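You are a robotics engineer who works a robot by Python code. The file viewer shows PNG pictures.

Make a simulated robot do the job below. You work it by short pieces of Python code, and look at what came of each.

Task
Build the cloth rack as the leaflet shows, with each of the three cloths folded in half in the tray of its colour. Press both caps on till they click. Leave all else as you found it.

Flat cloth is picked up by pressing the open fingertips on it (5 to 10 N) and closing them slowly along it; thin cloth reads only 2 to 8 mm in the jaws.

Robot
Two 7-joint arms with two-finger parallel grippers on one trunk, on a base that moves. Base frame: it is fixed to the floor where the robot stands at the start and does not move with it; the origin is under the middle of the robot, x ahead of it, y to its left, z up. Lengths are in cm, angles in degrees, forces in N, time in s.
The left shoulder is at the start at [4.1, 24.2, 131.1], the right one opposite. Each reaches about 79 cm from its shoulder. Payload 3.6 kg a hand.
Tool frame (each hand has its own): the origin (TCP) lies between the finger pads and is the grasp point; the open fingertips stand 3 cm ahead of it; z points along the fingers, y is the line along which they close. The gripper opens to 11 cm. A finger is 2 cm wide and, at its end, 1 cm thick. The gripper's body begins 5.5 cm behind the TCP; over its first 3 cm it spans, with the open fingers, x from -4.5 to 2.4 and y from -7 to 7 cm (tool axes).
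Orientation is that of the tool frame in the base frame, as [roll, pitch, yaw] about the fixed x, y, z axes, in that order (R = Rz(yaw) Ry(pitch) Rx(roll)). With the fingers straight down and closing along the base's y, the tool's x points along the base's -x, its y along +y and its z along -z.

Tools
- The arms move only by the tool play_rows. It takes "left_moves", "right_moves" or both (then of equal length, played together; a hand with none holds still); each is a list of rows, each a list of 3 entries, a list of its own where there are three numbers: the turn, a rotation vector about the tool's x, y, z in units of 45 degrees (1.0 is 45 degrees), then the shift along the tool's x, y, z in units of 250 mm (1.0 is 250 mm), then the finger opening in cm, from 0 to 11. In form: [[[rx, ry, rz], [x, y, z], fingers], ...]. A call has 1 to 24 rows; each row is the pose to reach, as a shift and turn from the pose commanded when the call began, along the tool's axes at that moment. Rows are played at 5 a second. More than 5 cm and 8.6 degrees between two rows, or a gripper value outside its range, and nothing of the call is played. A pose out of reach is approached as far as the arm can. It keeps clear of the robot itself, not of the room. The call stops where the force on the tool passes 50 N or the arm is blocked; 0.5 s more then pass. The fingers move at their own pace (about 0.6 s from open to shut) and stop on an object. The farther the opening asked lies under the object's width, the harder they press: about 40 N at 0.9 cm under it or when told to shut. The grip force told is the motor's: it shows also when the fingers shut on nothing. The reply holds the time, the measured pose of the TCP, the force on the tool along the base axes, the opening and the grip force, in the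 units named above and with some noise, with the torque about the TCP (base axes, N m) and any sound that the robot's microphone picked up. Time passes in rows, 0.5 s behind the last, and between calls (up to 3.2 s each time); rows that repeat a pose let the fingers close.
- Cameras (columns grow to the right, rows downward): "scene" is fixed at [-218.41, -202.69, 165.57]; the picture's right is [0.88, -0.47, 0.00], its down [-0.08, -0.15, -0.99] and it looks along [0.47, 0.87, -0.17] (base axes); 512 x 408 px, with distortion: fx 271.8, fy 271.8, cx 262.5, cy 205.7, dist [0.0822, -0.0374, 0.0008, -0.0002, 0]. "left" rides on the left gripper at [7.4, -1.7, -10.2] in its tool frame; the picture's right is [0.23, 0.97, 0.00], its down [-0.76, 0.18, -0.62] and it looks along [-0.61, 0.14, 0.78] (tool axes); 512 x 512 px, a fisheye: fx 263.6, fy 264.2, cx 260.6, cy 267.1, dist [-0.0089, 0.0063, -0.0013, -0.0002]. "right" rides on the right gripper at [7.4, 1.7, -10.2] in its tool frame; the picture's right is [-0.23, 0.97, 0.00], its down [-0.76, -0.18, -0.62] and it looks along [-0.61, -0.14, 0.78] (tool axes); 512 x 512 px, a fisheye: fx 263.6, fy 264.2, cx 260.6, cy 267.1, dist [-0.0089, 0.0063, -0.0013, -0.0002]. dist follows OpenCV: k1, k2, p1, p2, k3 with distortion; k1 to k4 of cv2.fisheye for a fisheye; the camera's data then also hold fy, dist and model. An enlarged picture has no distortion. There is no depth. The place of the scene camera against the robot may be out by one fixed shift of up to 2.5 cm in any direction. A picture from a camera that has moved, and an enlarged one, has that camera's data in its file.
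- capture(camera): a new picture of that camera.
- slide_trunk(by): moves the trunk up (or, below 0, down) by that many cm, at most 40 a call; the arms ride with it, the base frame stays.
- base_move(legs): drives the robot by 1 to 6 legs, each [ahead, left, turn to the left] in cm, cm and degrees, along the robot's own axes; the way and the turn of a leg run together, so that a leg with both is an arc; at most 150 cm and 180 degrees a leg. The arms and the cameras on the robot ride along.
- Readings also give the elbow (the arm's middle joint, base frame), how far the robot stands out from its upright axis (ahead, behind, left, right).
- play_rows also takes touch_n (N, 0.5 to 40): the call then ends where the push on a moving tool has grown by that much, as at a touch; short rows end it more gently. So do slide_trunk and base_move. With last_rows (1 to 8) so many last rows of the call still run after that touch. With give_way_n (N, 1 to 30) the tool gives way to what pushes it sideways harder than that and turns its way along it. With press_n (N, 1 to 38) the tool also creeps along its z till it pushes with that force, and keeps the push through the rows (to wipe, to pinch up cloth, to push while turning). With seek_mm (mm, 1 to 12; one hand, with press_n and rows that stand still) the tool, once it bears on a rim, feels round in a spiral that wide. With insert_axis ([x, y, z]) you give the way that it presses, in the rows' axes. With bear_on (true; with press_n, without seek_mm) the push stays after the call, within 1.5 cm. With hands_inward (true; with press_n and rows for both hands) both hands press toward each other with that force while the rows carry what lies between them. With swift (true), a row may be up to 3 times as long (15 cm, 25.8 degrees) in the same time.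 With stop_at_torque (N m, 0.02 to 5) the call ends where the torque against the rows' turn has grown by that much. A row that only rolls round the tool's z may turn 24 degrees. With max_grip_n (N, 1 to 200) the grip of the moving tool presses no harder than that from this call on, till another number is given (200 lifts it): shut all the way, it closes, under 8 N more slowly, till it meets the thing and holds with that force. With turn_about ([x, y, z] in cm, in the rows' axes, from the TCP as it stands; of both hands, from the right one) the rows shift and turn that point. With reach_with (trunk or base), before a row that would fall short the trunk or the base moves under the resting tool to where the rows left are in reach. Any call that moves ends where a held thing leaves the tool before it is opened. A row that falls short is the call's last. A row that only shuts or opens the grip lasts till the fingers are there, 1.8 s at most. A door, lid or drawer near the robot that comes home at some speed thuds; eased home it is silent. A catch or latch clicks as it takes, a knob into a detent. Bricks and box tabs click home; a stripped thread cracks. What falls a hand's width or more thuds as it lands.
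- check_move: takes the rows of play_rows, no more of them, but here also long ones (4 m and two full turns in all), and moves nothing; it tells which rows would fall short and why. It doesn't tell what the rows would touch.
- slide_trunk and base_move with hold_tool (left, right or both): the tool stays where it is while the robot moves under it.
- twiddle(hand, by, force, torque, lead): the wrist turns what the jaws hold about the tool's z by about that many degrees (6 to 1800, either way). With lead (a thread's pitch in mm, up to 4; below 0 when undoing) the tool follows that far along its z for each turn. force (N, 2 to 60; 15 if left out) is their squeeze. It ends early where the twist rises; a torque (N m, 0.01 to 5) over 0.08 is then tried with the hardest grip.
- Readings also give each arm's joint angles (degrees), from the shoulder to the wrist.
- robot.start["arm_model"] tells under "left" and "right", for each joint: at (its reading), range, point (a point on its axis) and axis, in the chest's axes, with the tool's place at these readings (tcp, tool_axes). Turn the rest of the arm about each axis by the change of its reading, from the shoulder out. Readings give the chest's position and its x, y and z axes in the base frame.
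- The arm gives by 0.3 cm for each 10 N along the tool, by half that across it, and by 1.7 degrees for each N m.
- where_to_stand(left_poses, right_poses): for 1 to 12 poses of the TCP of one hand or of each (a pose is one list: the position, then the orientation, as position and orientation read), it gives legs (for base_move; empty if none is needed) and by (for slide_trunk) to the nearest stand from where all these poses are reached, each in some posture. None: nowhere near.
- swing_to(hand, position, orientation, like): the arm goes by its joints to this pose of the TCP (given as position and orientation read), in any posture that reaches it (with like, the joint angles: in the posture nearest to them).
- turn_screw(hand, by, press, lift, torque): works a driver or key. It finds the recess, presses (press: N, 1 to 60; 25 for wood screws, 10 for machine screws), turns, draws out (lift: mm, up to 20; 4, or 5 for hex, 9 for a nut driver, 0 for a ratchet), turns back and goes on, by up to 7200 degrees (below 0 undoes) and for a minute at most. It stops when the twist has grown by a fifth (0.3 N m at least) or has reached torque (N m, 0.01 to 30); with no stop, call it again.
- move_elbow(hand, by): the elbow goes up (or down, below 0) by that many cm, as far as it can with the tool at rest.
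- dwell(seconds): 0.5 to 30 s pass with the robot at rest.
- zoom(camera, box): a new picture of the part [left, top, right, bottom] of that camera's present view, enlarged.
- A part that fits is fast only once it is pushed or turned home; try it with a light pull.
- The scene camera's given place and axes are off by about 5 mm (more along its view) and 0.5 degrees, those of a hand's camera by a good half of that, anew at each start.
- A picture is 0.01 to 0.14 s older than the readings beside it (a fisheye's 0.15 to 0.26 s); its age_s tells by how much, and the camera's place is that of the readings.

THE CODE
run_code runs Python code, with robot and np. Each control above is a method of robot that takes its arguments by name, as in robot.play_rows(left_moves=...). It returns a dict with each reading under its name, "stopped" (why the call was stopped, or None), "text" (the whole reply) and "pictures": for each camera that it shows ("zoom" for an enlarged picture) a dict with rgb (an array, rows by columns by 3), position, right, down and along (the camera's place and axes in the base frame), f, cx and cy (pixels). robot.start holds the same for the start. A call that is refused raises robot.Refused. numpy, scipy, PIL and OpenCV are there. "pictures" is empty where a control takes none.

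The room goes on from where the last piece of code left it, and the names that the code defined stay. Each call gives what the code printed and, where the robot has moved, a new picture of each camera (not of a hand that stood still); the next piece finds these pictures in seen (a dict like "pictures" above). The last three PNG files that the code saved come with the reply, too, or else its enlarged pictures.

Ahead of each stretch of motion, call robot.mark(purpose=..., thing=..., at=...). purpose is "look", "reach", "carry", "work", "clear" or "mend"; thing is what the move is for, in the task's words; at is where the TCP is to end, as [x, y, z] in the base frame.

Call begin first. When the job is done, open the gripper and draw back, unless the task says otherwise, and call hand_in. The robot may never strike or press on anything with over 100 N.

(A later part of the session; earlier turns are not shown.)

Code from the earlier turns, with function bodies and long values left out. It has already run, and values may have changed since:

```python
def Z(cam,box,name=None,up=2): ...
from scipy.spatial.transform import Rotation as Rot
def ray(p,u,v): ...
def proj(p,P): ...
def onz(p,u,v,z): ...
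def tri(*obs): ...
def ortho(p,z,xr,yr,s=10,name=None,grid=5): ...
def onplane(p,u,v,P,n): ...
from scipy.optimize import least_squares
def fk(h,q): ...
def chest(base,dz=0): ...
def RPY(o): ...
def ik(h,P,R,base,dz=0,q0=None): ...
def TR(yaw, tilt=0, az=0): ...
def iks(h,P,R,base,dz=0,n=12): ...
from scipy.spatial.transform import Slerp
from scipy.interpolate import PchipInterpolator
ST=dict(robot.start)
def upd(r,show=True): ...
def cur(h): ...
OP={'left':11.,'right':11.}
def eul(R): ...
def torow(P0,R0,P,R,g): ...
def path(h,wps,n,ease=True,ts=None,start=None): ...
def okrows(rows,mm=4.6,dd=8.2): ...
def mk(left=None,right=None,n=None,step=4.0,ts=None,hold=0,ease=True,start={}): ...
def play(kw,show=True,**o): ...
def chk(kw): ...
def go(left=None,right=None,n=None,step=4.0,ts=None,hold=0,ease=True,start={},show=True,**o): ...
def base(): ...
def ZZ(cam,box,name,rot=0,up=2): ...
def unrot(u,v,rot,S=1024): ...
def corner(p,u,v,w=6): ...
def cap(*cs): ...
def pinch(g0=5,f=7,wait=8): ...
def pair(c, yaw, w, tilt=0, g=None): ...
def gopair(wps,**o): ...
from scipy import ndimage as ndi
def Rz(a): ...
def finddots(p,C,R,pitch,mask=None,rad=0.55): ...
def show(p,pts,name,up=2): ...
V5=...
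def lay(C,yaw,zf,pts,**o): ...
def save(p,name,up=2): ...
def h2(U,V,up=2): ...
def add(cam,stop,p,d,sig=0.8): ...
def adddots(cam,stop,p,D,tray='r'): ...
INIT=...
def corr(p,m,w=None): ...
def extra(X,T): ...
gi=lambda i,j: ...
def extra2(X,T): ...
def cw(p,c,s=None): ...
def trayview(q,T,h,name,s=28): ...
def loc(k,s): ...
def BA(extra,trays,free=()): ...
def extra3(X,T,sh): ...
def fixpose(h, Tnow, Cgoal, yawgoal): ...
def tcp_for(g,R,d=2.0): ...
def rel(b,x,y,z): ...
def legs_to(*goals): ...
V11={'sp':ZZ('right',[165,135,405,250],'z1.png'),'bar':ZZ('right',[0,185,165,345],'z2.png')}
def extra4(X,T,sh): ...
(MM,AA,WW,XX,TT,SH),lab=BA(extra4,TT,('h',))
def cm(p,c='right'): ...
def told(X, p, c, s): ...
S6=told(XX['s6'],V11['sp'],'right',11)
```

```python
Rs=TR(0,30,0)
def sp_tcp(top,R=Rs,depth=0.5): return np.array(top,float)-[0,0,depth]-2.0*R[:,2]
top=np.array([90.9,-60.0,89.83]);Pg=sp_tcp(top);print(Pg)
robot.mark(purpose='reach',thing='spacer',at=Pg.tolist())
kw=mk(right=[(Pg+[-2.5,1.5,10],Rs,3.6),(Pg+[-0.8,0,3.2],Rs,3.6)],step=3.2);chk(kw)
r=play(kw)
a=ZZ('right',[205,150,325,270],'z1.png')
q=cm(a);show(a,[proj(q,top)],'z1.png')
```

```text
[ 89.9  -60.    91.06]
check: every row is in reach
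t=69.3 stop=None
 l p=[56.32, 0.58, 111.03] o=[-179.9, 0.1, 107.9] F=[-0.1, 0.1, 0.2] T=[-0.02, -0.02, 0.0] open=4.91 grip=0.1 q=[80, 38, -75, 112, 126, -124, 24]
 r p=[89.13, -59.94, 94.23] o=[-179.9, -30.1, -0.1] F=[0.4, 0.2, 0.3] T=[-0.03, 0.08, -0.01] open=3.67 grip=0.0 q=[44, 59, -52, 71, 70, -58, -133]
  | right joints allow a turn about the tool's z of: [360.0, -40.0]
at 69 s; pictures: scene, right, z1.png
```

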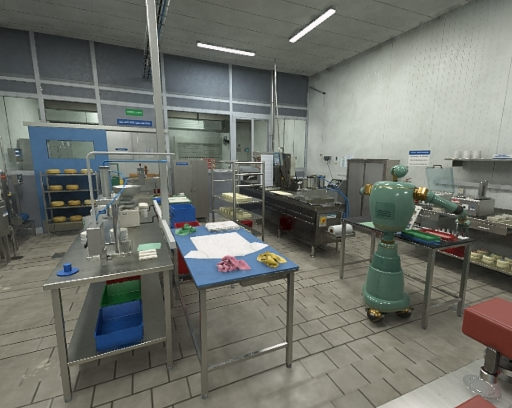

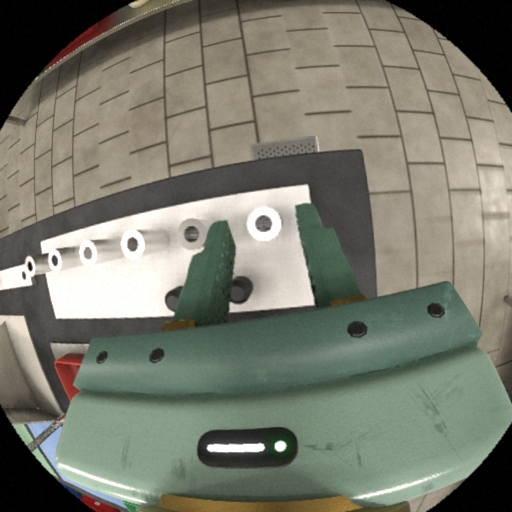

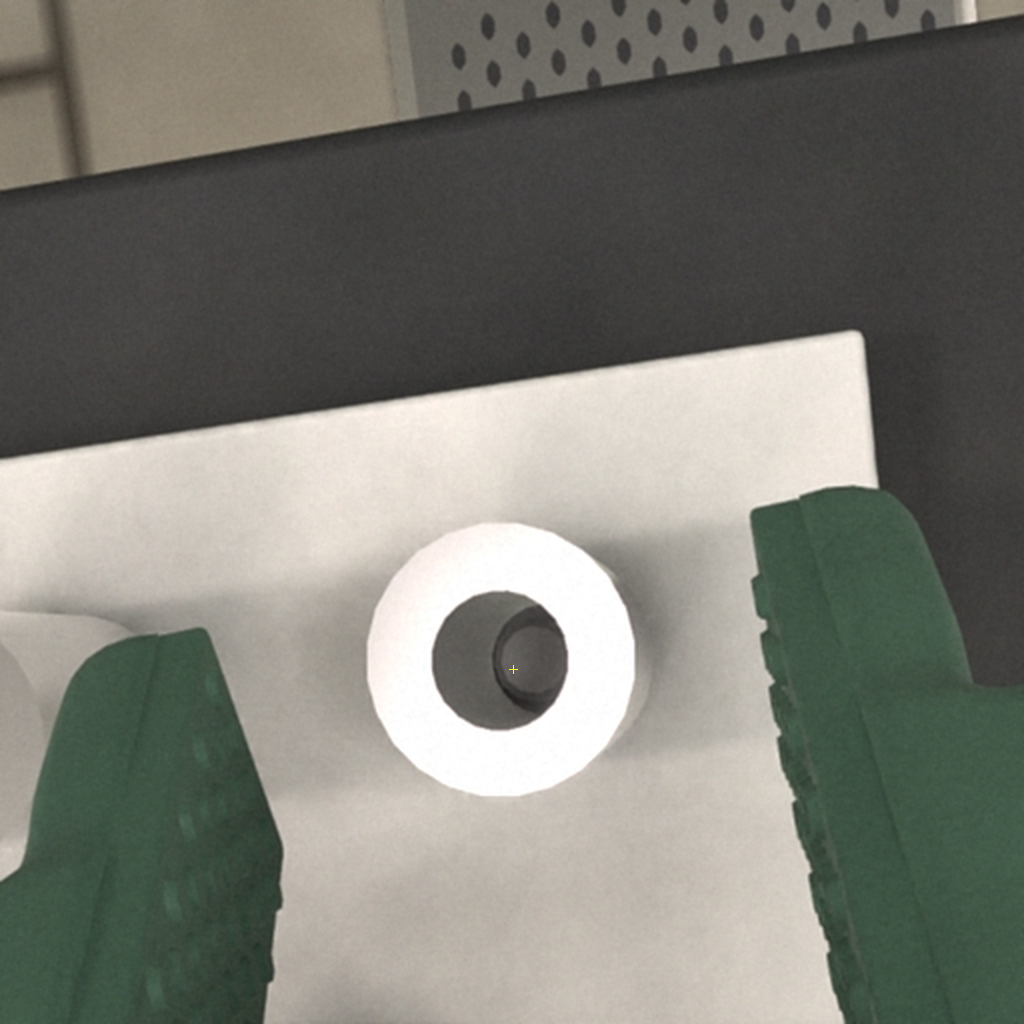

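```python
def ringfit(q,c,n,r,w=0.2,fixz=True,sign=0,ang=None):
    # fit a circle's edge near radius r on the plane through c with normal n
    n=np.array(n,float);e1=np.cross(n,[0,1,0]);e1/=np.linalg.norm(e1);e2=np.cross(n,e1);g=ndi.gaussian_filter(q['rgb'].astype(float).mean(2),0.8);c=np.array(c,float)
    th=np.radians(np.arange(0,360,4) if ang is None else ang)
    for it in range(3):
        rs=np.linspace(r-w,r+w,61);D=np.cos(th)[:,None]*e1+np.sin(th)[:,None]*e2
        uv=proj(q,c+rs[None,:,None]*D[:,None,:]);I=ndi.map_coordinates(g,[uv[...,1],uv[...,0]],order=1);G=np.gradient(I,axis=1)
        G=np.abs(G) if sign==0 else G*sign;rr=rs[G.argmax(1)];x=rr*np.cos(th);y=rr*np.sin(th)
        s=least_squares(lambda p:np.hypot(x-p[0],y-p[1])-p[2],[0,0,r],loss='cauchy',f_scale=0.01)
        c=c+s.x[0]*e1+s.x[1]*e2;r=s.x[2];w=max(w*0.5,0.06)
    return c,r,float(np.median(np.abs(s.fun)))
c,r1,e=ringfit(q,top,[0,0,1],0.56,0.25);c2,r2,e2=ringfit(q,c,[0,0,1],1.1,0.12)
with np.printoptions(precision=3): print(c,r1,e,c2,r2,e2)
p,R=cur('right')
for nm,(U,V) in dict(Lfar=(207,630),Lnear=(283,848),Rfar=(751,512)).items():
    print(nm,R.T@(onplane(q,*h2(U,V),p+3*R[:,2],R[:,2])-p))
```

```text
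[ 90.994 -59.897  89.83 ] 0.5588936078973568 0.0025024026006060796 [ 90.99 -59.9   89.83] 1.1006369344156832 0.0020255328725496957
Lfar [ 1.07 -1.82  3.  ]
Lnear [-0.85 -1.83  3.  ]
Rfar [1.07 2.09 3.  ]
at 69 s; pictures: none, as the robot has not moved
```

```python
FO=np.array([0.11,0.135,0])
def grab(top,R=Rs,depth=0.5,g0=3.4):
    Pg=sp_tcp(top,R,depth)-R@FO
    robot.mark(purpose='reach',thing='spacer',at=Pg.tolist())
    kw=mk(right=[(Pg,R,g0)],n=5);l=kw['right_moves'][-1]
    kw['right_moves']+=[[l[0],l[1],2.4],[l[0],l[1],1.2],[l[0],l[1],1.2]]
    return play(kw)
r=grab(c2)
pg,Rg=cur('right')
PR=np.array([71.45,-62.26,102.36])
Ph=sp_tcp(PR+[2.6,0,1.0+4.55])-Rs@FO
robot.mark(purpose='carry',thing='spacer',at=(sp_tcp([PR[0],PR[1],90.1])).tolist())
kw=mk(right=[(pg+[0,0,2],Rs),(pg+[0,0,5],Rs),(pg+[-4,-0.5,13],Rs),([Ph[0]+4,Ph[1]+.3,Ph[2]],Rs),(Ph,Rs)],n=17);chk(kw)
r=play(kw)
a=ZZ('right',[205,170,325,290],'z1.png')
```

```text
t=71.5 stop=None
 l p=[56.3, 0.59, 111.02] o=[-179.9, 0.1, 107.9] F=[-0.1, 0.1, 0.1] T=[-0.02, 0.0, 0.0] open=4.91 grip=0.0 q=[80, 38, -75, 112, 126, -124, 24]
 r p=[89.88, -59.79, 91.07] o=[-180.0, -30.0, -0.2] F=[-0.3, 0.3, 1.5] T=[-0.01, 0.07, 0.01] open=2.11 grip=37.6 q=[44, 54, -52, 63, 68, -53, -138]
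  | right joints allow a turn about the tool's z of: [360.0, -30.0]
check: every row is in reach
t=75.4 stop=None
 l p=[56.32, 0.56, 111.02] o=[-179.9, 0.1, 107.9] F=[-0.1, 0.0, 0.0] T=[-0.01, -0.01, 0.0] open=4.91 grip=0.1 q=[80, 38, -75, 112, 126, -124, 24]
 r p=[73.01, -62.19, 109.04] o=[179.9, -30.1, 0.4] F=[0.2, -0.1, -0.9] T=[0.01, 0.04, 0.01] open=2.11 grip=37.3 q=[39, 102, -54, 122, 78, -58, -109]
  | right joints allow a turn about the tool's z of: [280.0, -60.0]
at 75 s; pictures: scene, right, z1.png
```

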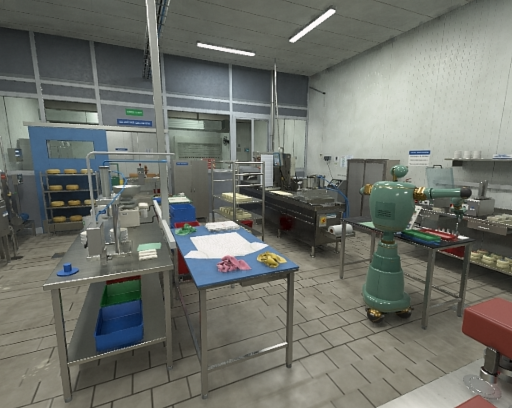

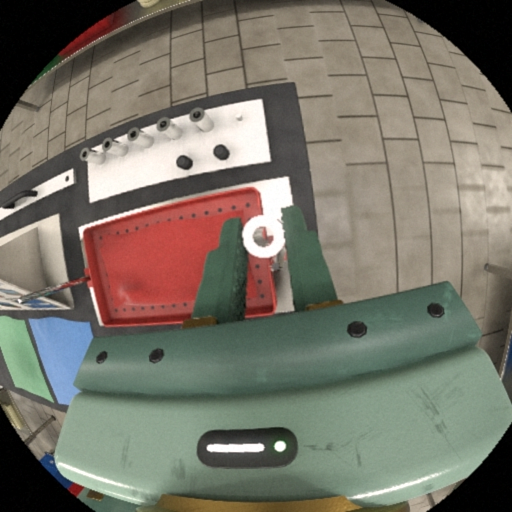

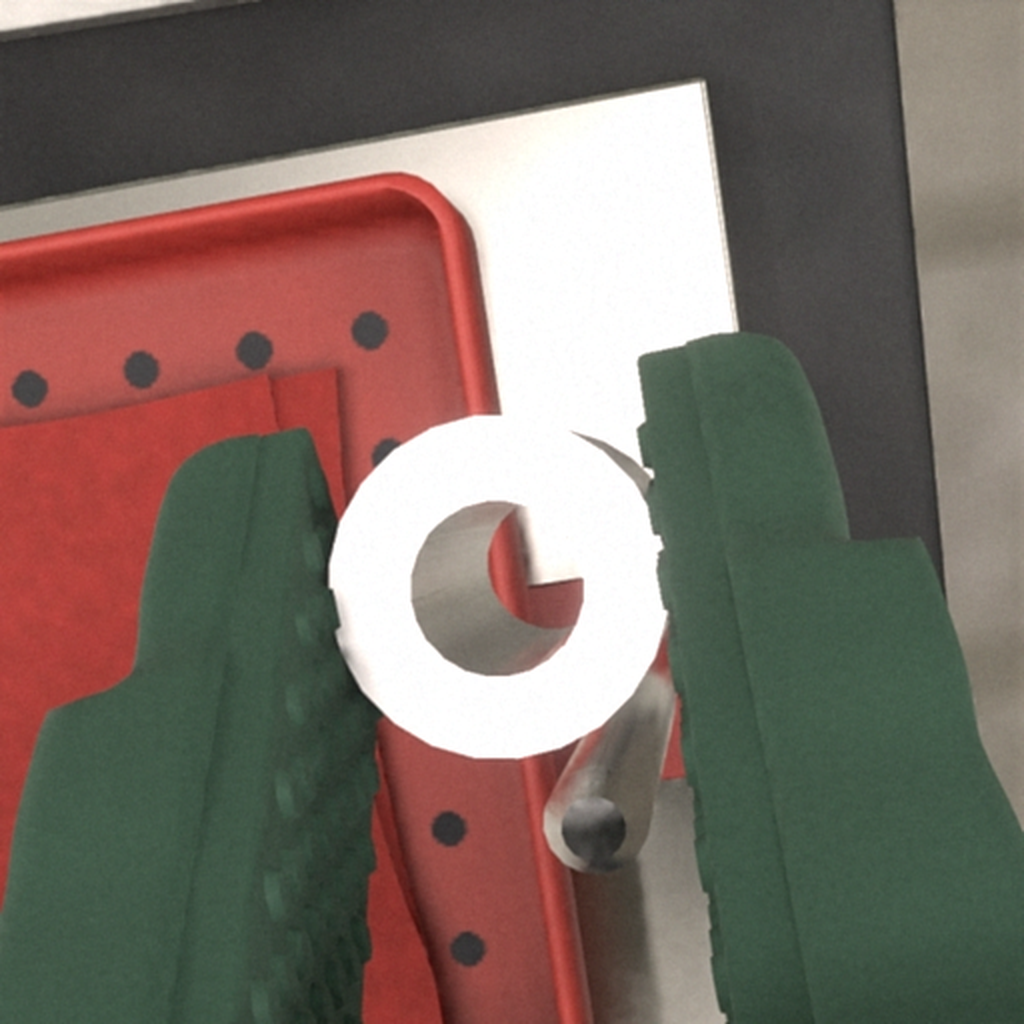

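```python
def spacer_in_hand(a,post,L=4.55,R=None):
    q=cm(a);p,Rr=cur('right')
    c0=p+Rr@(FO+[0,0,2.0])+[0,0,0.5]
    c,r1,e=ringfit(q,c0,[0,0,1],0.56,0.25,sign=1)
    o=q['position'];c=o+(c-o)*0.56/r1
    # lower end of the bore: only the arc that lies inside the upper opening
    th=np.arange(0,360,3.);e1=np.cross([0,0,1.],[0,1,0]);e2=np.cross([0,0,1.],e1);cb=c-[0,0,L]
    for it in range(2):
        P=cb+0.56*(np.cos(np.radians(th))[:,None]*e1+np.sin(np.radians(th))[:,None]*e2)
        Pt=o+(P-o)*((c[2]-o[2])/(P[:,2]-o[2]))[:,None];m=np.linalg.norm((Pt-c)[:,:2],axis=1)<0.44
        cb2,rb,eb=ringfit(q,cb,[0,0,1],0.56,0.14,ang=th[m]);cb=cb2
    pt,rp,ep=ringfit(q,post,[0,0,1],0.3,0.12)
    t=np.radians(np.arange(0,360,30));ci=np.stack([np.cos(t),np.sin(t),0*t],1)
    show(a,list(proj(q,c+.56*ci))+list(proj(q,cb+rb*ci))+list(proj(q,pt+rp*ci)),'z1.png')
    with np.printoptions(precision=3): print('top',c,round(r1,3),'bottom',cb,round(rb,3),round(eb,4),'post',pt,round(rp,3),round(ep,4),'tool',Rr.T@(c-p))
    return c,cb,pt
q=cm(a);post0=onz(q,*h2(594,828),PR[2]);print(post0)
c,cb,pt=spacer_in_hand(a,post0)
print('post base would be at',proj(q,post0-[0,0,16.8])*2)
```

```text
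[ 71.7  -62.2  102.36]
top [ 74.132 -62.326 107.943] 0.563 bottom [ 74.173 -62.367 103.393] 0.562 0.0038 post [ 71.69  -62.196 102.36 ] 0.295 0.006 tool [0.419 0.142 1.511]
post base would be at [646.43 678.42]
at 75 s; pictures: z1.png
```

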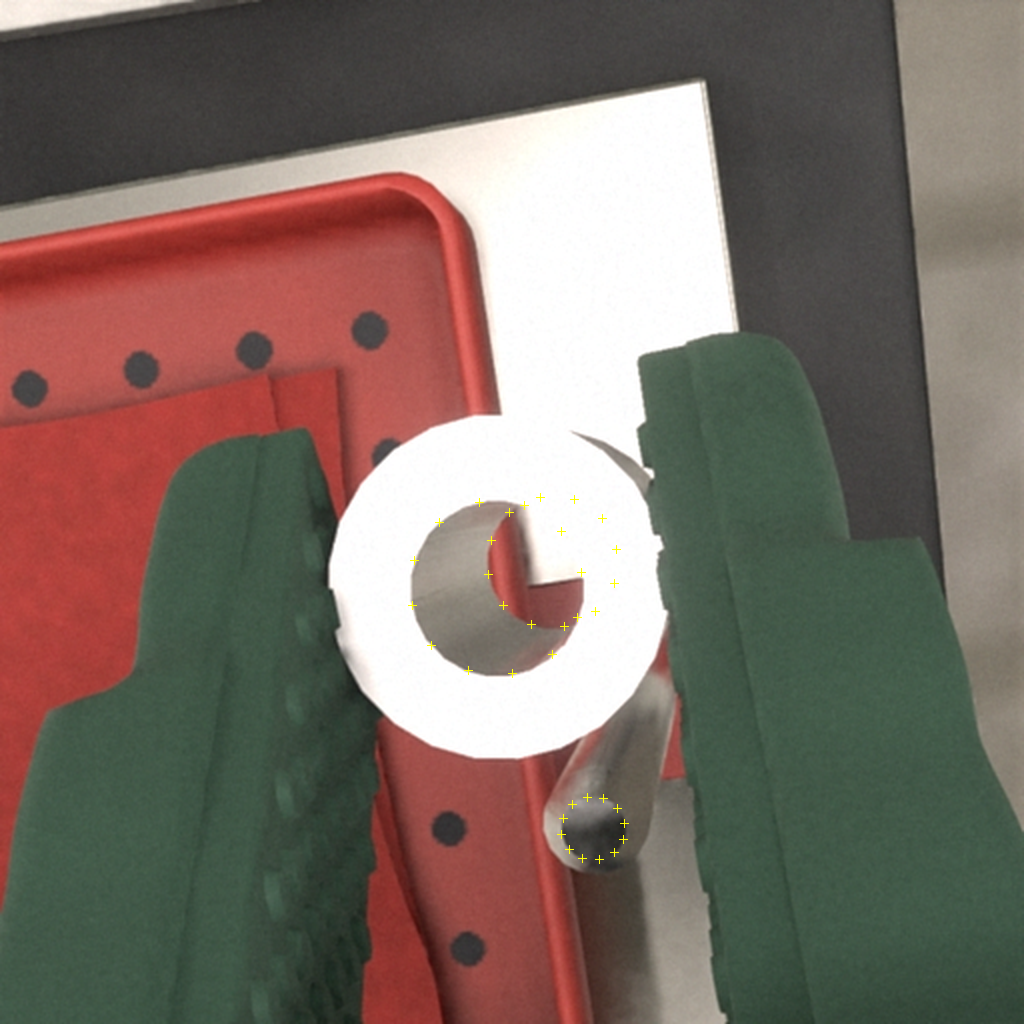

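```python
def onto(c,cb,pt,down=5.0,extra=(0,0),f=4):
    p,R=cur('right');ax=(cb-c)/np.linalg.norm(cb-c);goal=np.array([extra[0],extra[1],-1.]);goal/=np.linalg.norm(goal)
    D=Rot.from_rotvec(np.cross(ax,goal)).as_matrix()
    P=np.array([pt[0],pt[1],cb[2]])+D@(p-cb);Rn=D@R
    gap=cb[2]-pt[2]
    return go(right=[(P-[0,0,gap-0.6],Rn),(P-[0,0,gap+down],Rn)],n=16,ts=[0,.33,1],ease=False,touch_n=f)
r=onto(c,cb,pt,extra=(-0.008,0))
a=ZZ('right',[205,170,325,290],'z1.png')
```

```text
t=79.5 stop=None
 l p=[56.32, 0.56, 111.02] o=[-179.9, 0.1, 107.9] F=[-0.2, 0.1, 0.1] T=[-0.02, -0.02, 0.0] open=4.91 grip=0.0 q=[80, 38, -75, 112, 126, -124, 24]
 r p=[70.59, -62.03, 103.12] o=[-179.6, -29.2, 0.3] F=[0.6, -0.3, -1.1] T=[0.0, 0.01, 0.02] open=2.11 grip=37.8 q=[35, 100, -62, 124, 63, -50, -101]
  | right joints allow a turn about the tool's z of: [270.0, -70.0]
at 79 s; pictures: scene, right, z1.png
```

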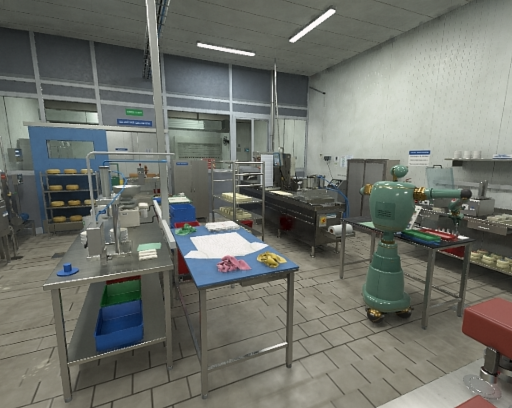

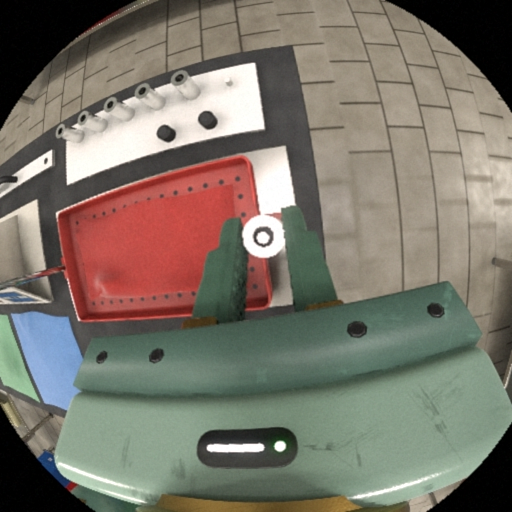

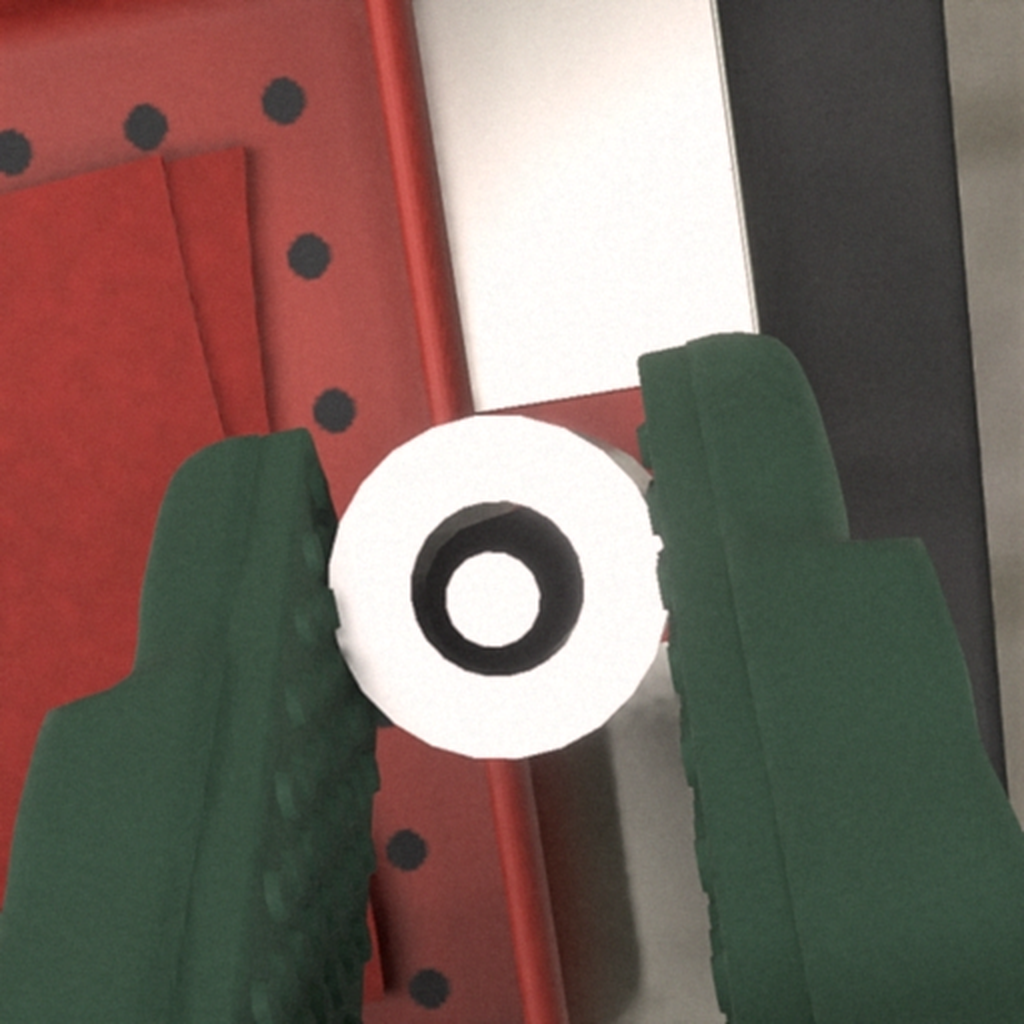

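```python
p,R=cur('right')
r=go(right=[(p+[-0.08,0,-12.4],R)],n=22,ease=False,touch_n=5)
```

```text
t=85.1 stop=stopped in row 22 (right hand): the force on the tool changed by as much as was asked; the commanded pose now lies on the row's line, as far along as the tool got
 l p=[56.3, 0.57, 111.03] o=[-179.9, 0.1, 107.9] F=[-0.4, 0.1, 0.2] T=[-0.01, -0.04, 0.0] open=4.91 grip=0.0 q=[80, 38, -75, 112, 126, -124, 24]
 r p=[70.66, -62.08, 91.42] o=[-179.8, -29.3, 0.3] F=[1.9, -1.7, -1.4] T=[-0.12, -0.06, 0.0] open=2.09 grip=37.4 q=[28, 86, -68, 110, 41, -43, -92]
  | right joints allow a turn about the tool's z of: [260.0, -80.0]
  | stopped in row 22 (right hand): the force on the tool changed by as much as was asked; the commanded pose now lies on the row's line, as far along as the tool got
at 85 s; pictures: scene, right
```

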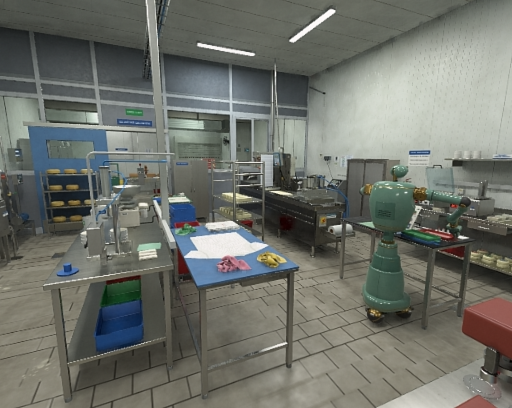

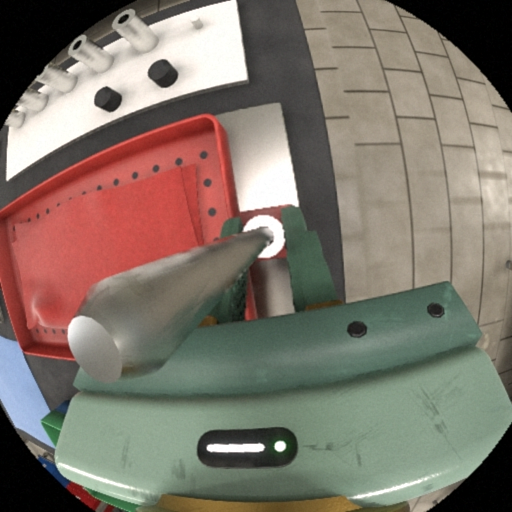

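```python
def leave_post(nxt=None,g=3.5,ztop=107.2):
    p,R=cur('right')
    robot.mark(purpose='clear',thing='spacer',at=[p[0]-0.5,p[1],ztop])
    kw=mk(right=[(p+[-0.5,0,(ztop-p[2])*0.5],R),([p[0]-0.5,p[1],ztop],R)],step=3.6)
    kw['right_moves']=[[[0,0,0],[0,0,0],g]]+[[a,b,g] for a,b,_ in kw['right_moves']]
    return play(kw,show=False)
def to_spacer(name,R=Rs):
    top=XX[name]+[0.1,-0.08,0.19];Pg=sp_tcp(top,R)-R@FO;p,_=cur('right')
    robot.mark(purpose='reach',thing='spacer',at=Pg.tolist())
    kw=mk(right=[([p[0]+0.45*(Pg[0]-p[0]),p[1]+0.45*(Pg[1]-p[1]),108.5],R,3.6),(Pg+[-2.2,0,11],R,3.6),(Pg+[-0.6,0,3.2],R,3.6)],step=3.8);chk(kw)
    play(kw)
    a=Z('right',[205,150,325,270]);q=cm(a)
    c,r1,e=ringfit(q,top,[0,0,1],0.56,0.3,sign=1);c,r1,e=ringfit(q,c,[0,0,1],0.56,0.1,sign=1)
    t=np.radians(np.arange(0,360,30));ci=np.stack([np.cos(t),np.sin(t),0*t],1);show(a,list(proj(q,c+r1*ci)),'z1.png')
    print(top,c,r1,e);return c
leave_post()
top=to_spacer('s1')
```

```text
check: every row is in reach
t=91.3 stop=None
 l p=[56.33, 0.59, 111.01] o=[-179.9, 0.1, 107.9] F=[-0.1, 0.0, -0.2] T=[0.0, -0.02, 0.0] open=4.91 grip=0.1 q=[80, 38, -75, 112, 126, -124, 24]
 r p=[91.22, -34.73, 94.12] o=[179.8, -29.9, -0.2] F=[0.2, 0.0, -0.3] T=[-0.01, 0.01, 0.01] open=3.5 grip=0.1 q=[56, 27, -56, 61, 53, -76, -109]
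  | right joints allow a turn about the tool's z of: [350.0, -70.0]
[ 92.85 -34.8   89.83] [ 92.95 -35.03  89.83] 0.5311459259336844 0.0021496827029119925
at 91 s; pictures: scene, right, z1.png
```

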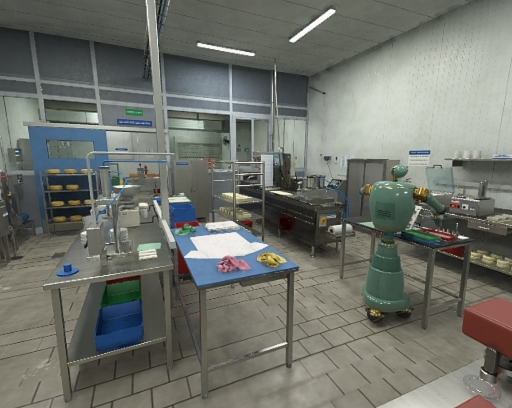

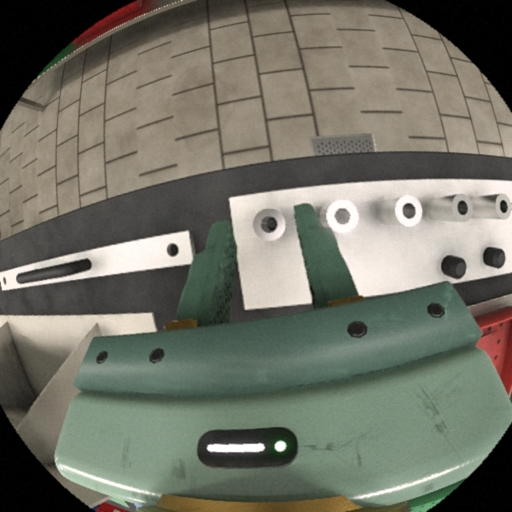

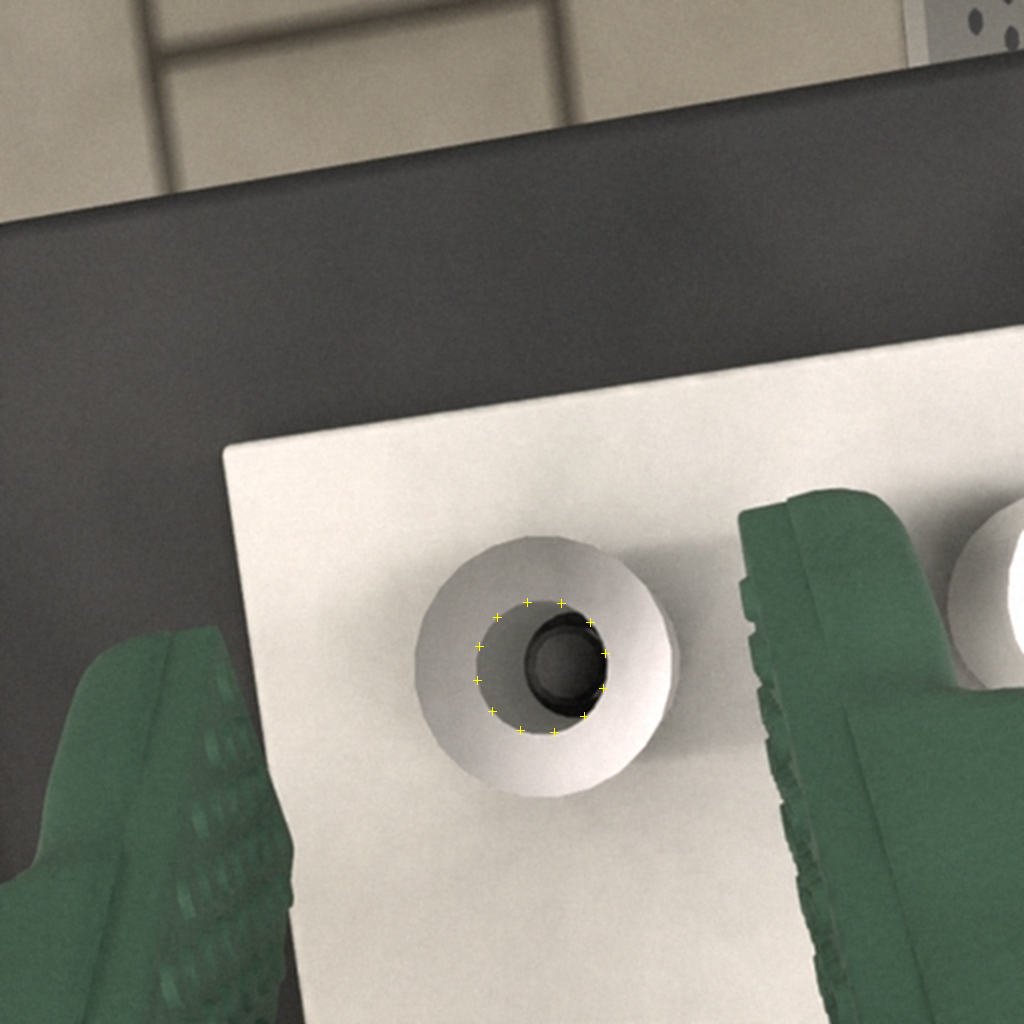

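```python
q=cw(V11['sp'],'right',11)
for i in range(1,7):
    c,r1,e=ringfit(q,XX['s%d'%i],[0,0,1],0.55,0.15,sign=1);c2,r2,e2=ringfit(q,c,[0,0,1],1.08,0.12);print(i,c,round(r1,3),round(r2,3),round(e,3),round(e2,3))
a=Z('right',[205,150,325,270]);print({k:v for k,v in a.items() if k!='rgb'});q=cm(a)
print(ringfit(q,top,[0,0,1],1.06,0.12))
b=ZZ('right',[215,160,512,320],'z1.png');V12={'sp':b}
q=cm(b)
for i in range(1,5):
    c,r1,e=ringfit(q,XX['s%d'%i]+[0.2,-0.3,0.19],[0,0,1],0.55,0.3,sign=1);c,r1,e=ringfit(q,c,[0,0,1],0.55,0.1,sign=1);print(i,c,round(r1,3),e)
```

```text
1 [ 92.75 -34.72  89.64] 0.553 1.095 0.016 0.014
2 [ 92.37 -39.73  89.64] 0.56 1.092 0.013 0.014
3 [ 92.01 -44.75  89.64] 0.55 1.093 0.017 0.015
4 [ 91.62 -49.76  89.63] 0.552 1.11 0.013 0.013
5 [ 91.24 -54.77  89.64] 0.553 1.104 0.01 0.013
6 [ 90.87 -59.77  89.64] 0.554 1.103 0.014 0.016
{'position': array([ 92.54, -36.43, 106.73]), 'right': array([-0.2 , -0.97, -0.11]), 'down': array([-0.97,  0.18,  0.16]), 'along': array([-0.13,  0.14, -0.98]), 'f': 1027.3, 'cx': 236.4, 'cy': 499.8, 'age_s': 0.237}
(array([ 92.95, -35.03,  89.83]), np.float64(1.043700979385318), 0.003845412745433263)
1 [ 92.97 -35.01  89.83] 0.517 0.009303670378016105
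2 [ 92.6  -39.77  89.83] 0.521 0.010062395350452946
3 [ 92.3  -45.34  89.83] 0.689 0.02983448838573194
4 [ 91.8  -49.96  89.82] 0.593 0.028204304819383408
at 91 s; pictures: z1.png
```

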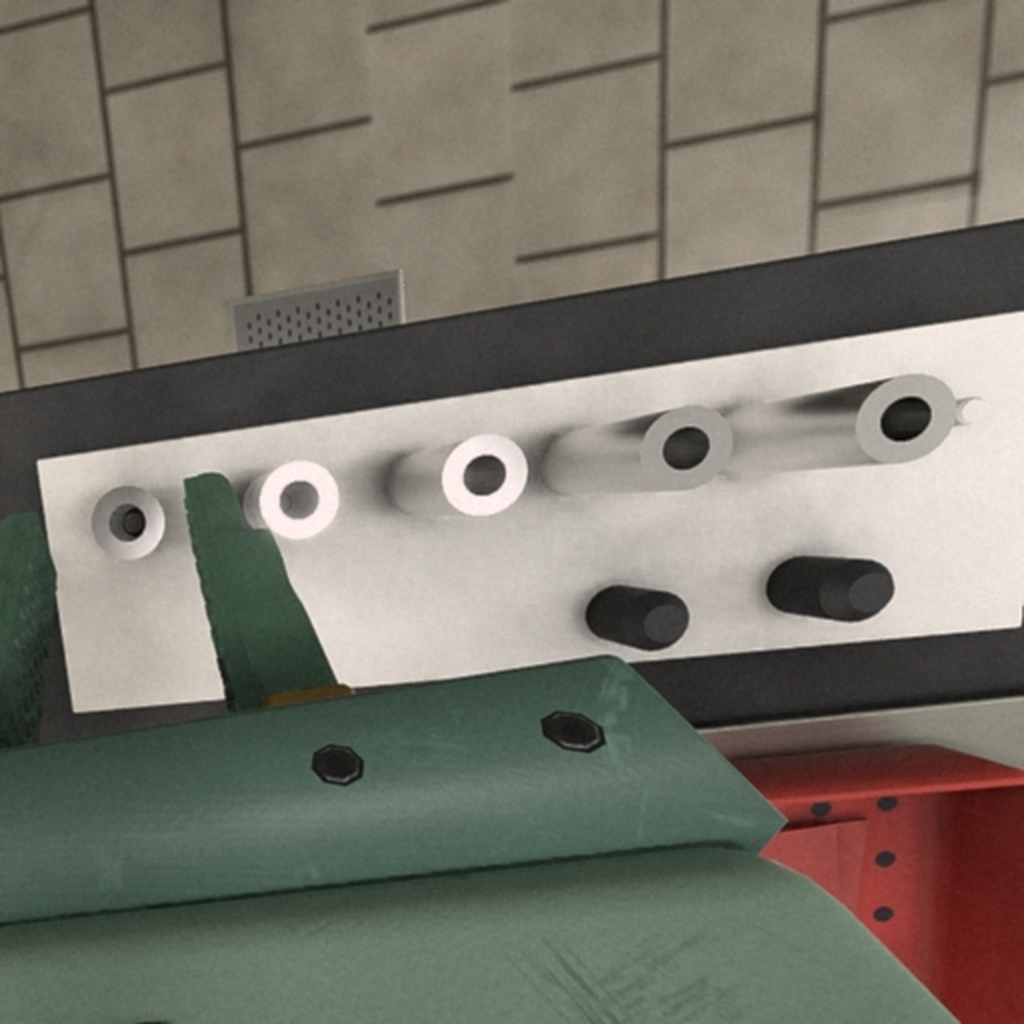

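```python
upd(robot.dwell(seconds=0.5))
a=Z('right',[205,150,325,270]);q=cm(a);print(a['position'])
c,r1,e=ringfit(q,top,[0,0,1],0.55,0.25,sign=1);print(c,r1,ringfit(q,c,[0,0,1],1.08,0.12))
```

```text
t=91.8 stop=None
 l p=[56.32, 0.59, 111.02] o=[-179.9, 0.1, 107.9] F=[-0.1, 0.1, -0.2] T=[-0.02, 0.0, 0.0] open=4.91 grip=0.1 q=[80, 38, -75, 112, 126, -124, 24]
 r p=[91.22, -34.73, 94.17] o=[179.8, -30.0, -0.2] F=[0.2, 0.0, -0.1] T=[-0.01, 0.01, 0.01] open=3.5 grip=0.2 q=[56, 27, -56, 61, 53, -76, -109]
[ 92.51 -36.44 106.79]
[ 92.94 -35.    89.83] 0.5621376030968204 (array([ 92.94, -35.01,  89.83]), np.float64(1.1025187452482135), 0.0038977893820433263)
at 92 s; pictures: scene, 125_zoom.png
```

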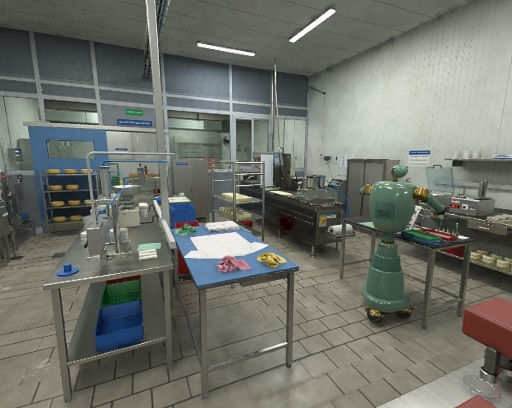

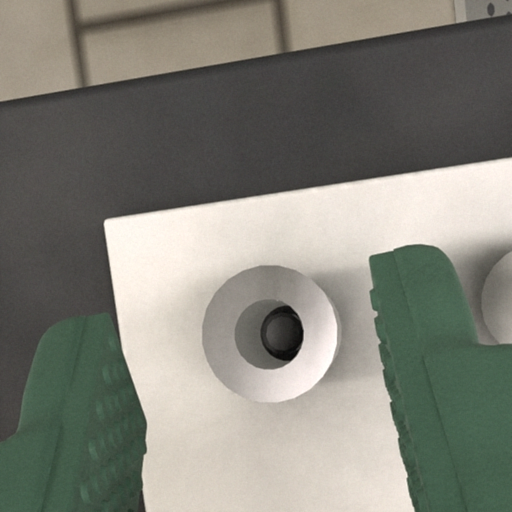

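```python
def path(h,wps,n,ease=True,ts=None,start=None):
    P0,R0=start if start is not None else cur(h)
    Ps=[P0];Rs_=[R0];Gs=[OP[h]]
    for w in wps:
        Ps.append(np.array(w[0],float));Rs_.append(w[1] if len(w)>1 and w[1] is not None else Rs_[-1]);Gs.append(w[2] if len(w)>2 and w[2] is not None else Gs[-1])
    RR=Rot.from_matrix(np.array(Rs_))
    if ts is None:
        d=[max(np.linalg.norm(Ps[i+1]-Ps[i]),np.degrees((RR[i].inv()*RR[i+1]).magnitude())*0.55,0.3) for i in range(len(wps))]
        ts=np.r_[0,np.cumsum(d)]/sum(d)
    v=np.ones(n)
    if ease:
        k=np.arange(n);v=np.minimum(1,np.minimum((k+1)/2.5,(n-k-0.6)/3.0))
    u=np.clip(np.cumsum(v)/v.sum(),0,1);ts=np.array(ts,float);ts[-1]=1
    Pi=PchipInterpolator(ts,np.array(Ps))(u);Ri=Slerp(ts,RR)(u).as_matrix();Gi=np.interp(u,ts,Gs)
    return [torow(P0,R0,Pi[i],Ri[i],Gi[i]) for i in range(n)]
def carry_spacer(post,zseat,via=0,R=Rs):
    pg,Rg=cur('right');Ph=sp_tcp(post+[2.6,0,1.0+4.55],R)-R@FO
    robot.mark(purpose='carry',thing='spacer',at=(sp_tcp([post[0],post[1],zseat+4.55],R)).tolist())
    kw=mk(right=[(pg+[0,0,2],R),(pg+[0,0,5],R),(pg+[-2,0.1*(Ph[1]-pg[1]),13],R),([Ph[0]+5,Ph[1]+via,Ph[2]],R),(Ph,R)],step=3.0,hold=1);chk(kw)
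    play(kw)
    a=Z('right',[205,170,325,290]);return a
r=grab(c)
PL=np.array([73.0,-28.65,102.36])
a=carry_spacer(PL,85.7,via=-2.5)
c,cb,pt=spacer_in_hand(a,PL)
```

```text
t=93.8 stop=None
 l p=[56.33, 0.58, 111.02] o=[-179.9, 0.1, 107.9] F=[-0.2, 0.2, -0.2] T=[-0.02, -0.01, 0.0] open=4.91 grip=0.0 q=[80, 38, -75, 112, 126, -124, 24]
 r p=[91.89, -34.85, 91.0] o=[-179.8, -30.1, 0.1] F=[0.2, 0.0, 0.2] T=[-0.02, 0.04, 0.01] open=2.11 grip=36.6 q=[55, 24, -57, 52, 51, -68, -114]
  | right joints allow a turn about the tool's z of: [360.0, -60.0]
check: every row is in reach
t=97.1 stop=None
 l p=[56.32, 0.58, 111.02] o=[-179.9, 0.1, 107.9] F=[0.0, 0.2, -0.3] T=[-0.03, 0.0, -0.01] open=4.91 grip=0.0 q=[80, 38, -75, 112, 126, -124, 24]
 r p=[74.5, -28.47, 109.09] o=[180.0, -30.2, -0.1] F=[0.4, 0.1, -0.9] T=[-0.02, 0.06, 0.0] open=2.11 grip=36.4 q=[59, 34, -58, 113, 84, -132, -56]
  | right joints allow a turn about the tool's z of: [270.0, -110.0]
top [ 75.489 -28.611 107.988] 0.563 bottom [ 75.521 -28.646 103.438] 0.567 0.0034 post [ 73.016 -28.607 102.36 ] 0.343 0.0309 tool [0.301 0.139 1.45 ]
at 97 s; pictures: scene, right, z1.png
```

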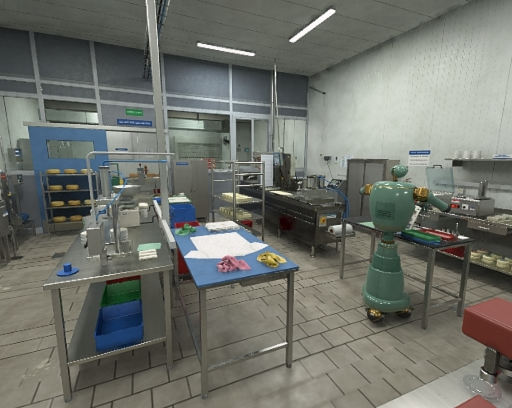

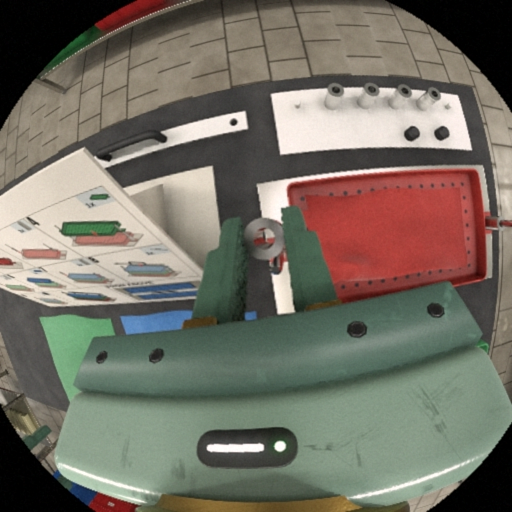

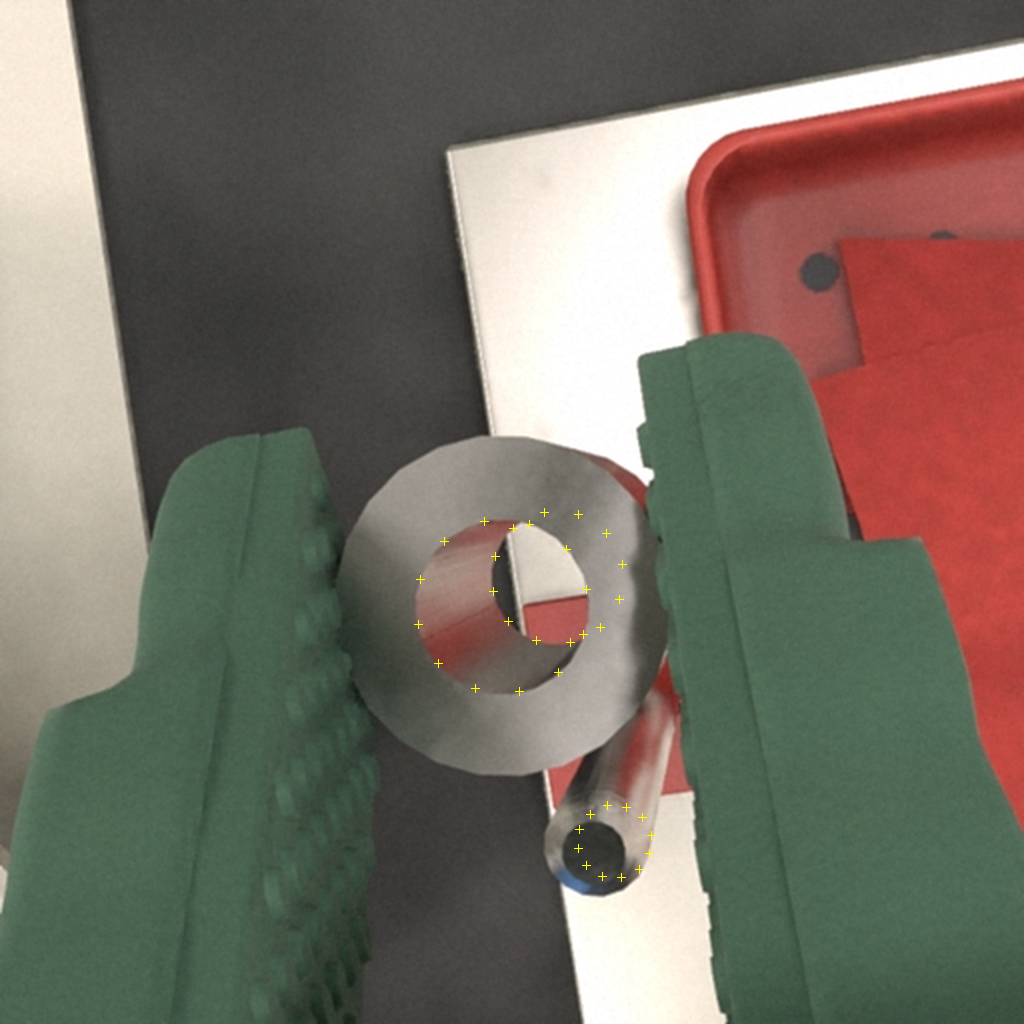

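```python
V13={'bar':Z('right',[55,95,260,200]),'all':cap('right')['right']}
c,cb,pt=spacer_in_hand(a,onz(cm(a),*h2(594,852),102.36))
r=onto(c,cb,pt,extra=(-0.004,0))
if r['stopped'] is None and np.hypot(*r['right_force'][:2])<3:
    p,R=cur('right');r=go(right=[([p[0],p[1],90.7],R)],n=22,ease=False,touch_n=5)
```

```text
top [ 75.489 -28.611 107.988] 0.563 bottom [ 75.521 -28.646 103.438] 0.567 0.0034 post [ 72.953 -28.395 102.36 ] 0.294 0.0044 tool [0.301 0.139 1.45 ]
t=99.8 stop=stopped in row 10 (right hand): the force on the tool changed by as much as was asked; the commanded pose now lies on the row's line, as far along as the tool got
 l p=[56.3, 0.59, 111.03] o=[-179.9, 0.1, 107.9] F=[-0.1, 0.2, -0.3] T=[-0.03, -0.01, 0.0] open=4.91 grip=0.2 q=[80, 38, -75, 112, 126, -124, 24]
 r p=[71.99, -28.2, 107.93] o=[-179.5, -29.3, -0.3] F=[0.0, 0.0, -0.8] T=[-0.01, 0.01, 0.01] open=2.11 grip=35.9 q=[58, 34, -60, 116, 85, -133, -51]
  | right joints allow a turn about the tool's z of: [270.0, -120.0]
  | stopped in row 10 (right hand): the force on the tool changed by as much as was asked; the commanded pose now lies on the row's line, as far along as the tool got
at 100 s; pictures: scene, right, z1.png
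```

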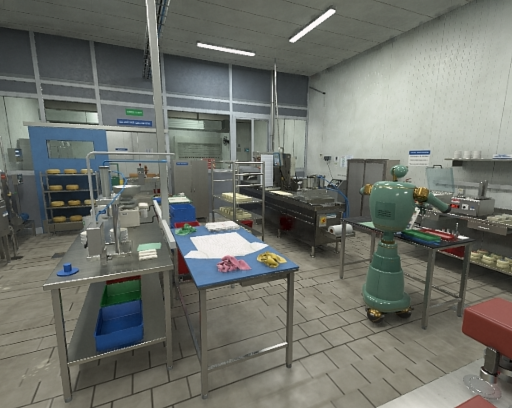

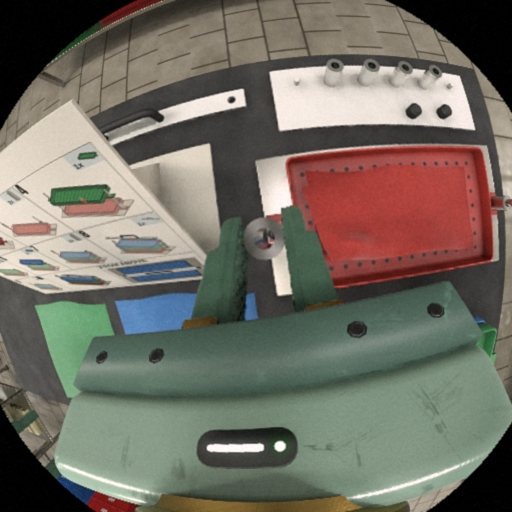

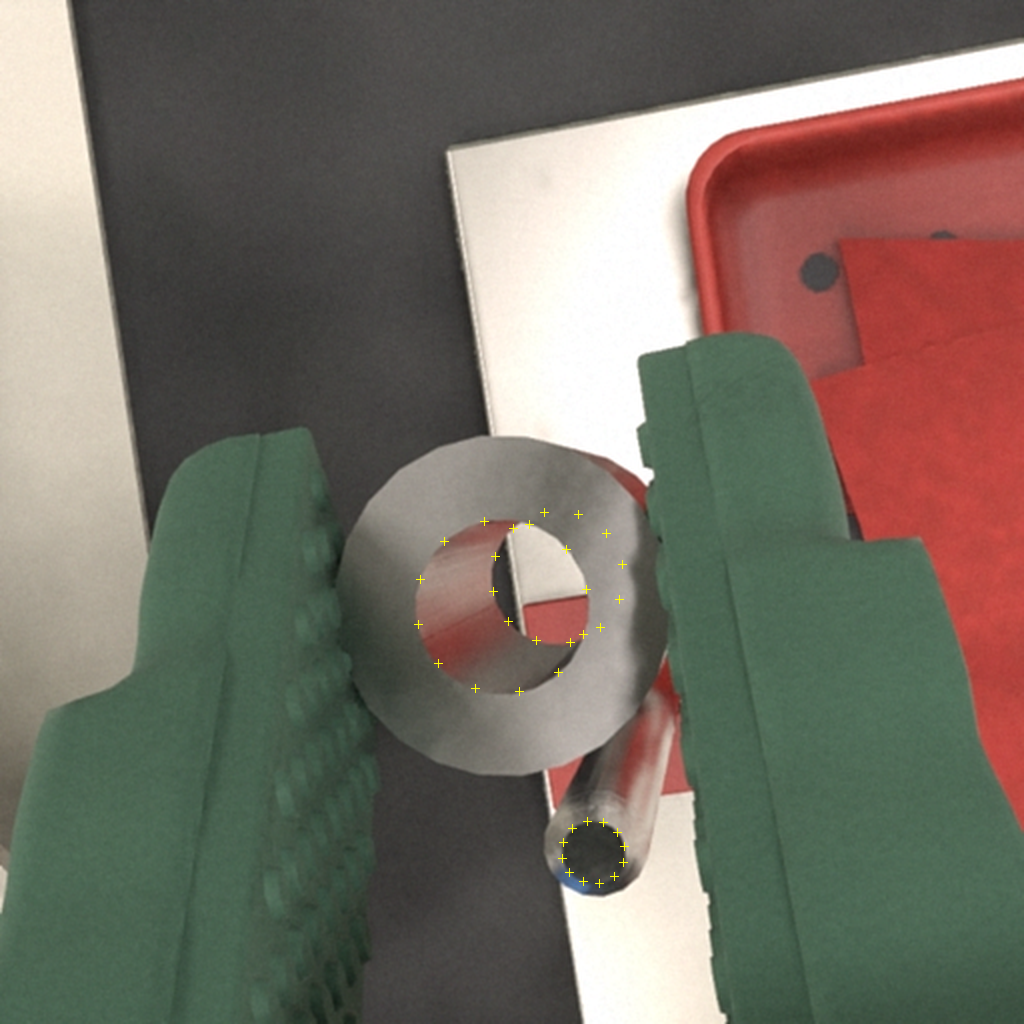

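```python
a=Z('right',[235,208,295,268]);q=cm(a);p,R=cur('right')
c=p+R@np.array([0.301,0.139,1.45]);c,r1,e=ringfit(q,c,[0,0,1],0.56,0.12)
print(c,r1,e)
save(a,'z1.png')
a2=ZZ('scene',[412,204,448,232],'z2.png')
print(r['text'])
```

```text
[ 72.95 -28.35 106.81] 0.5626715940000965 0.0020718348644581663
clock: 99.8
left_position: [56.3, 0.59, 111.03]
left_orientation: [-179.9, 0.1, 107.9]
left_force: [-0.1, 0.2, -0.3]
left_ft_torque: [-0.03, -0.01, 0.0]
left_opening: 4.91
left_grasp_force: 0.2
left_joint angles: [79.8, 38.1, -75.2, 111.5, 125.5, -123.7, 24.3]
left_elbow: [36.89, 21.71, 125.59]
right_position: [71.99, -28.2, 107.93]
right_orientation: [-179.5, -29.3, -0.3]
right_force: [0.0, 0.0, -0.8]
right_ft_torque: [-0.01, 0.01, 0.01]
right_opening: 2.11
right_grasp_force: 35.9
right_joint angles: [57.9, 34.2, -60.4, 116.5, 85.4, -133.3, -50.9]
right_elbow: [59.41, -55.99, 116.39]
right joints allow a turn about the tool's z of: [270.0, -120.0]
trunk travel left (down, up): [-42.5, 33.8]
robot x, y, heading: [21.23, -26.62, 18.1]
stands out: [50.0, 32.0, 48.0, 47.0]
chest position: [23.42, -26.05, 131.12]
chest axes: [[0.949, 0.3098, -0.0593], [-0.3103, 0.9506, 0.0], [0.0564, 0.0185, 0.9982]]
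stopped in row 10 (right hand): the force on the tool changed by as much as was asked; the commanded pose now lies on the row's line, as far along as the tool got
at 100 s; pictures: z1.png, z2.png
```

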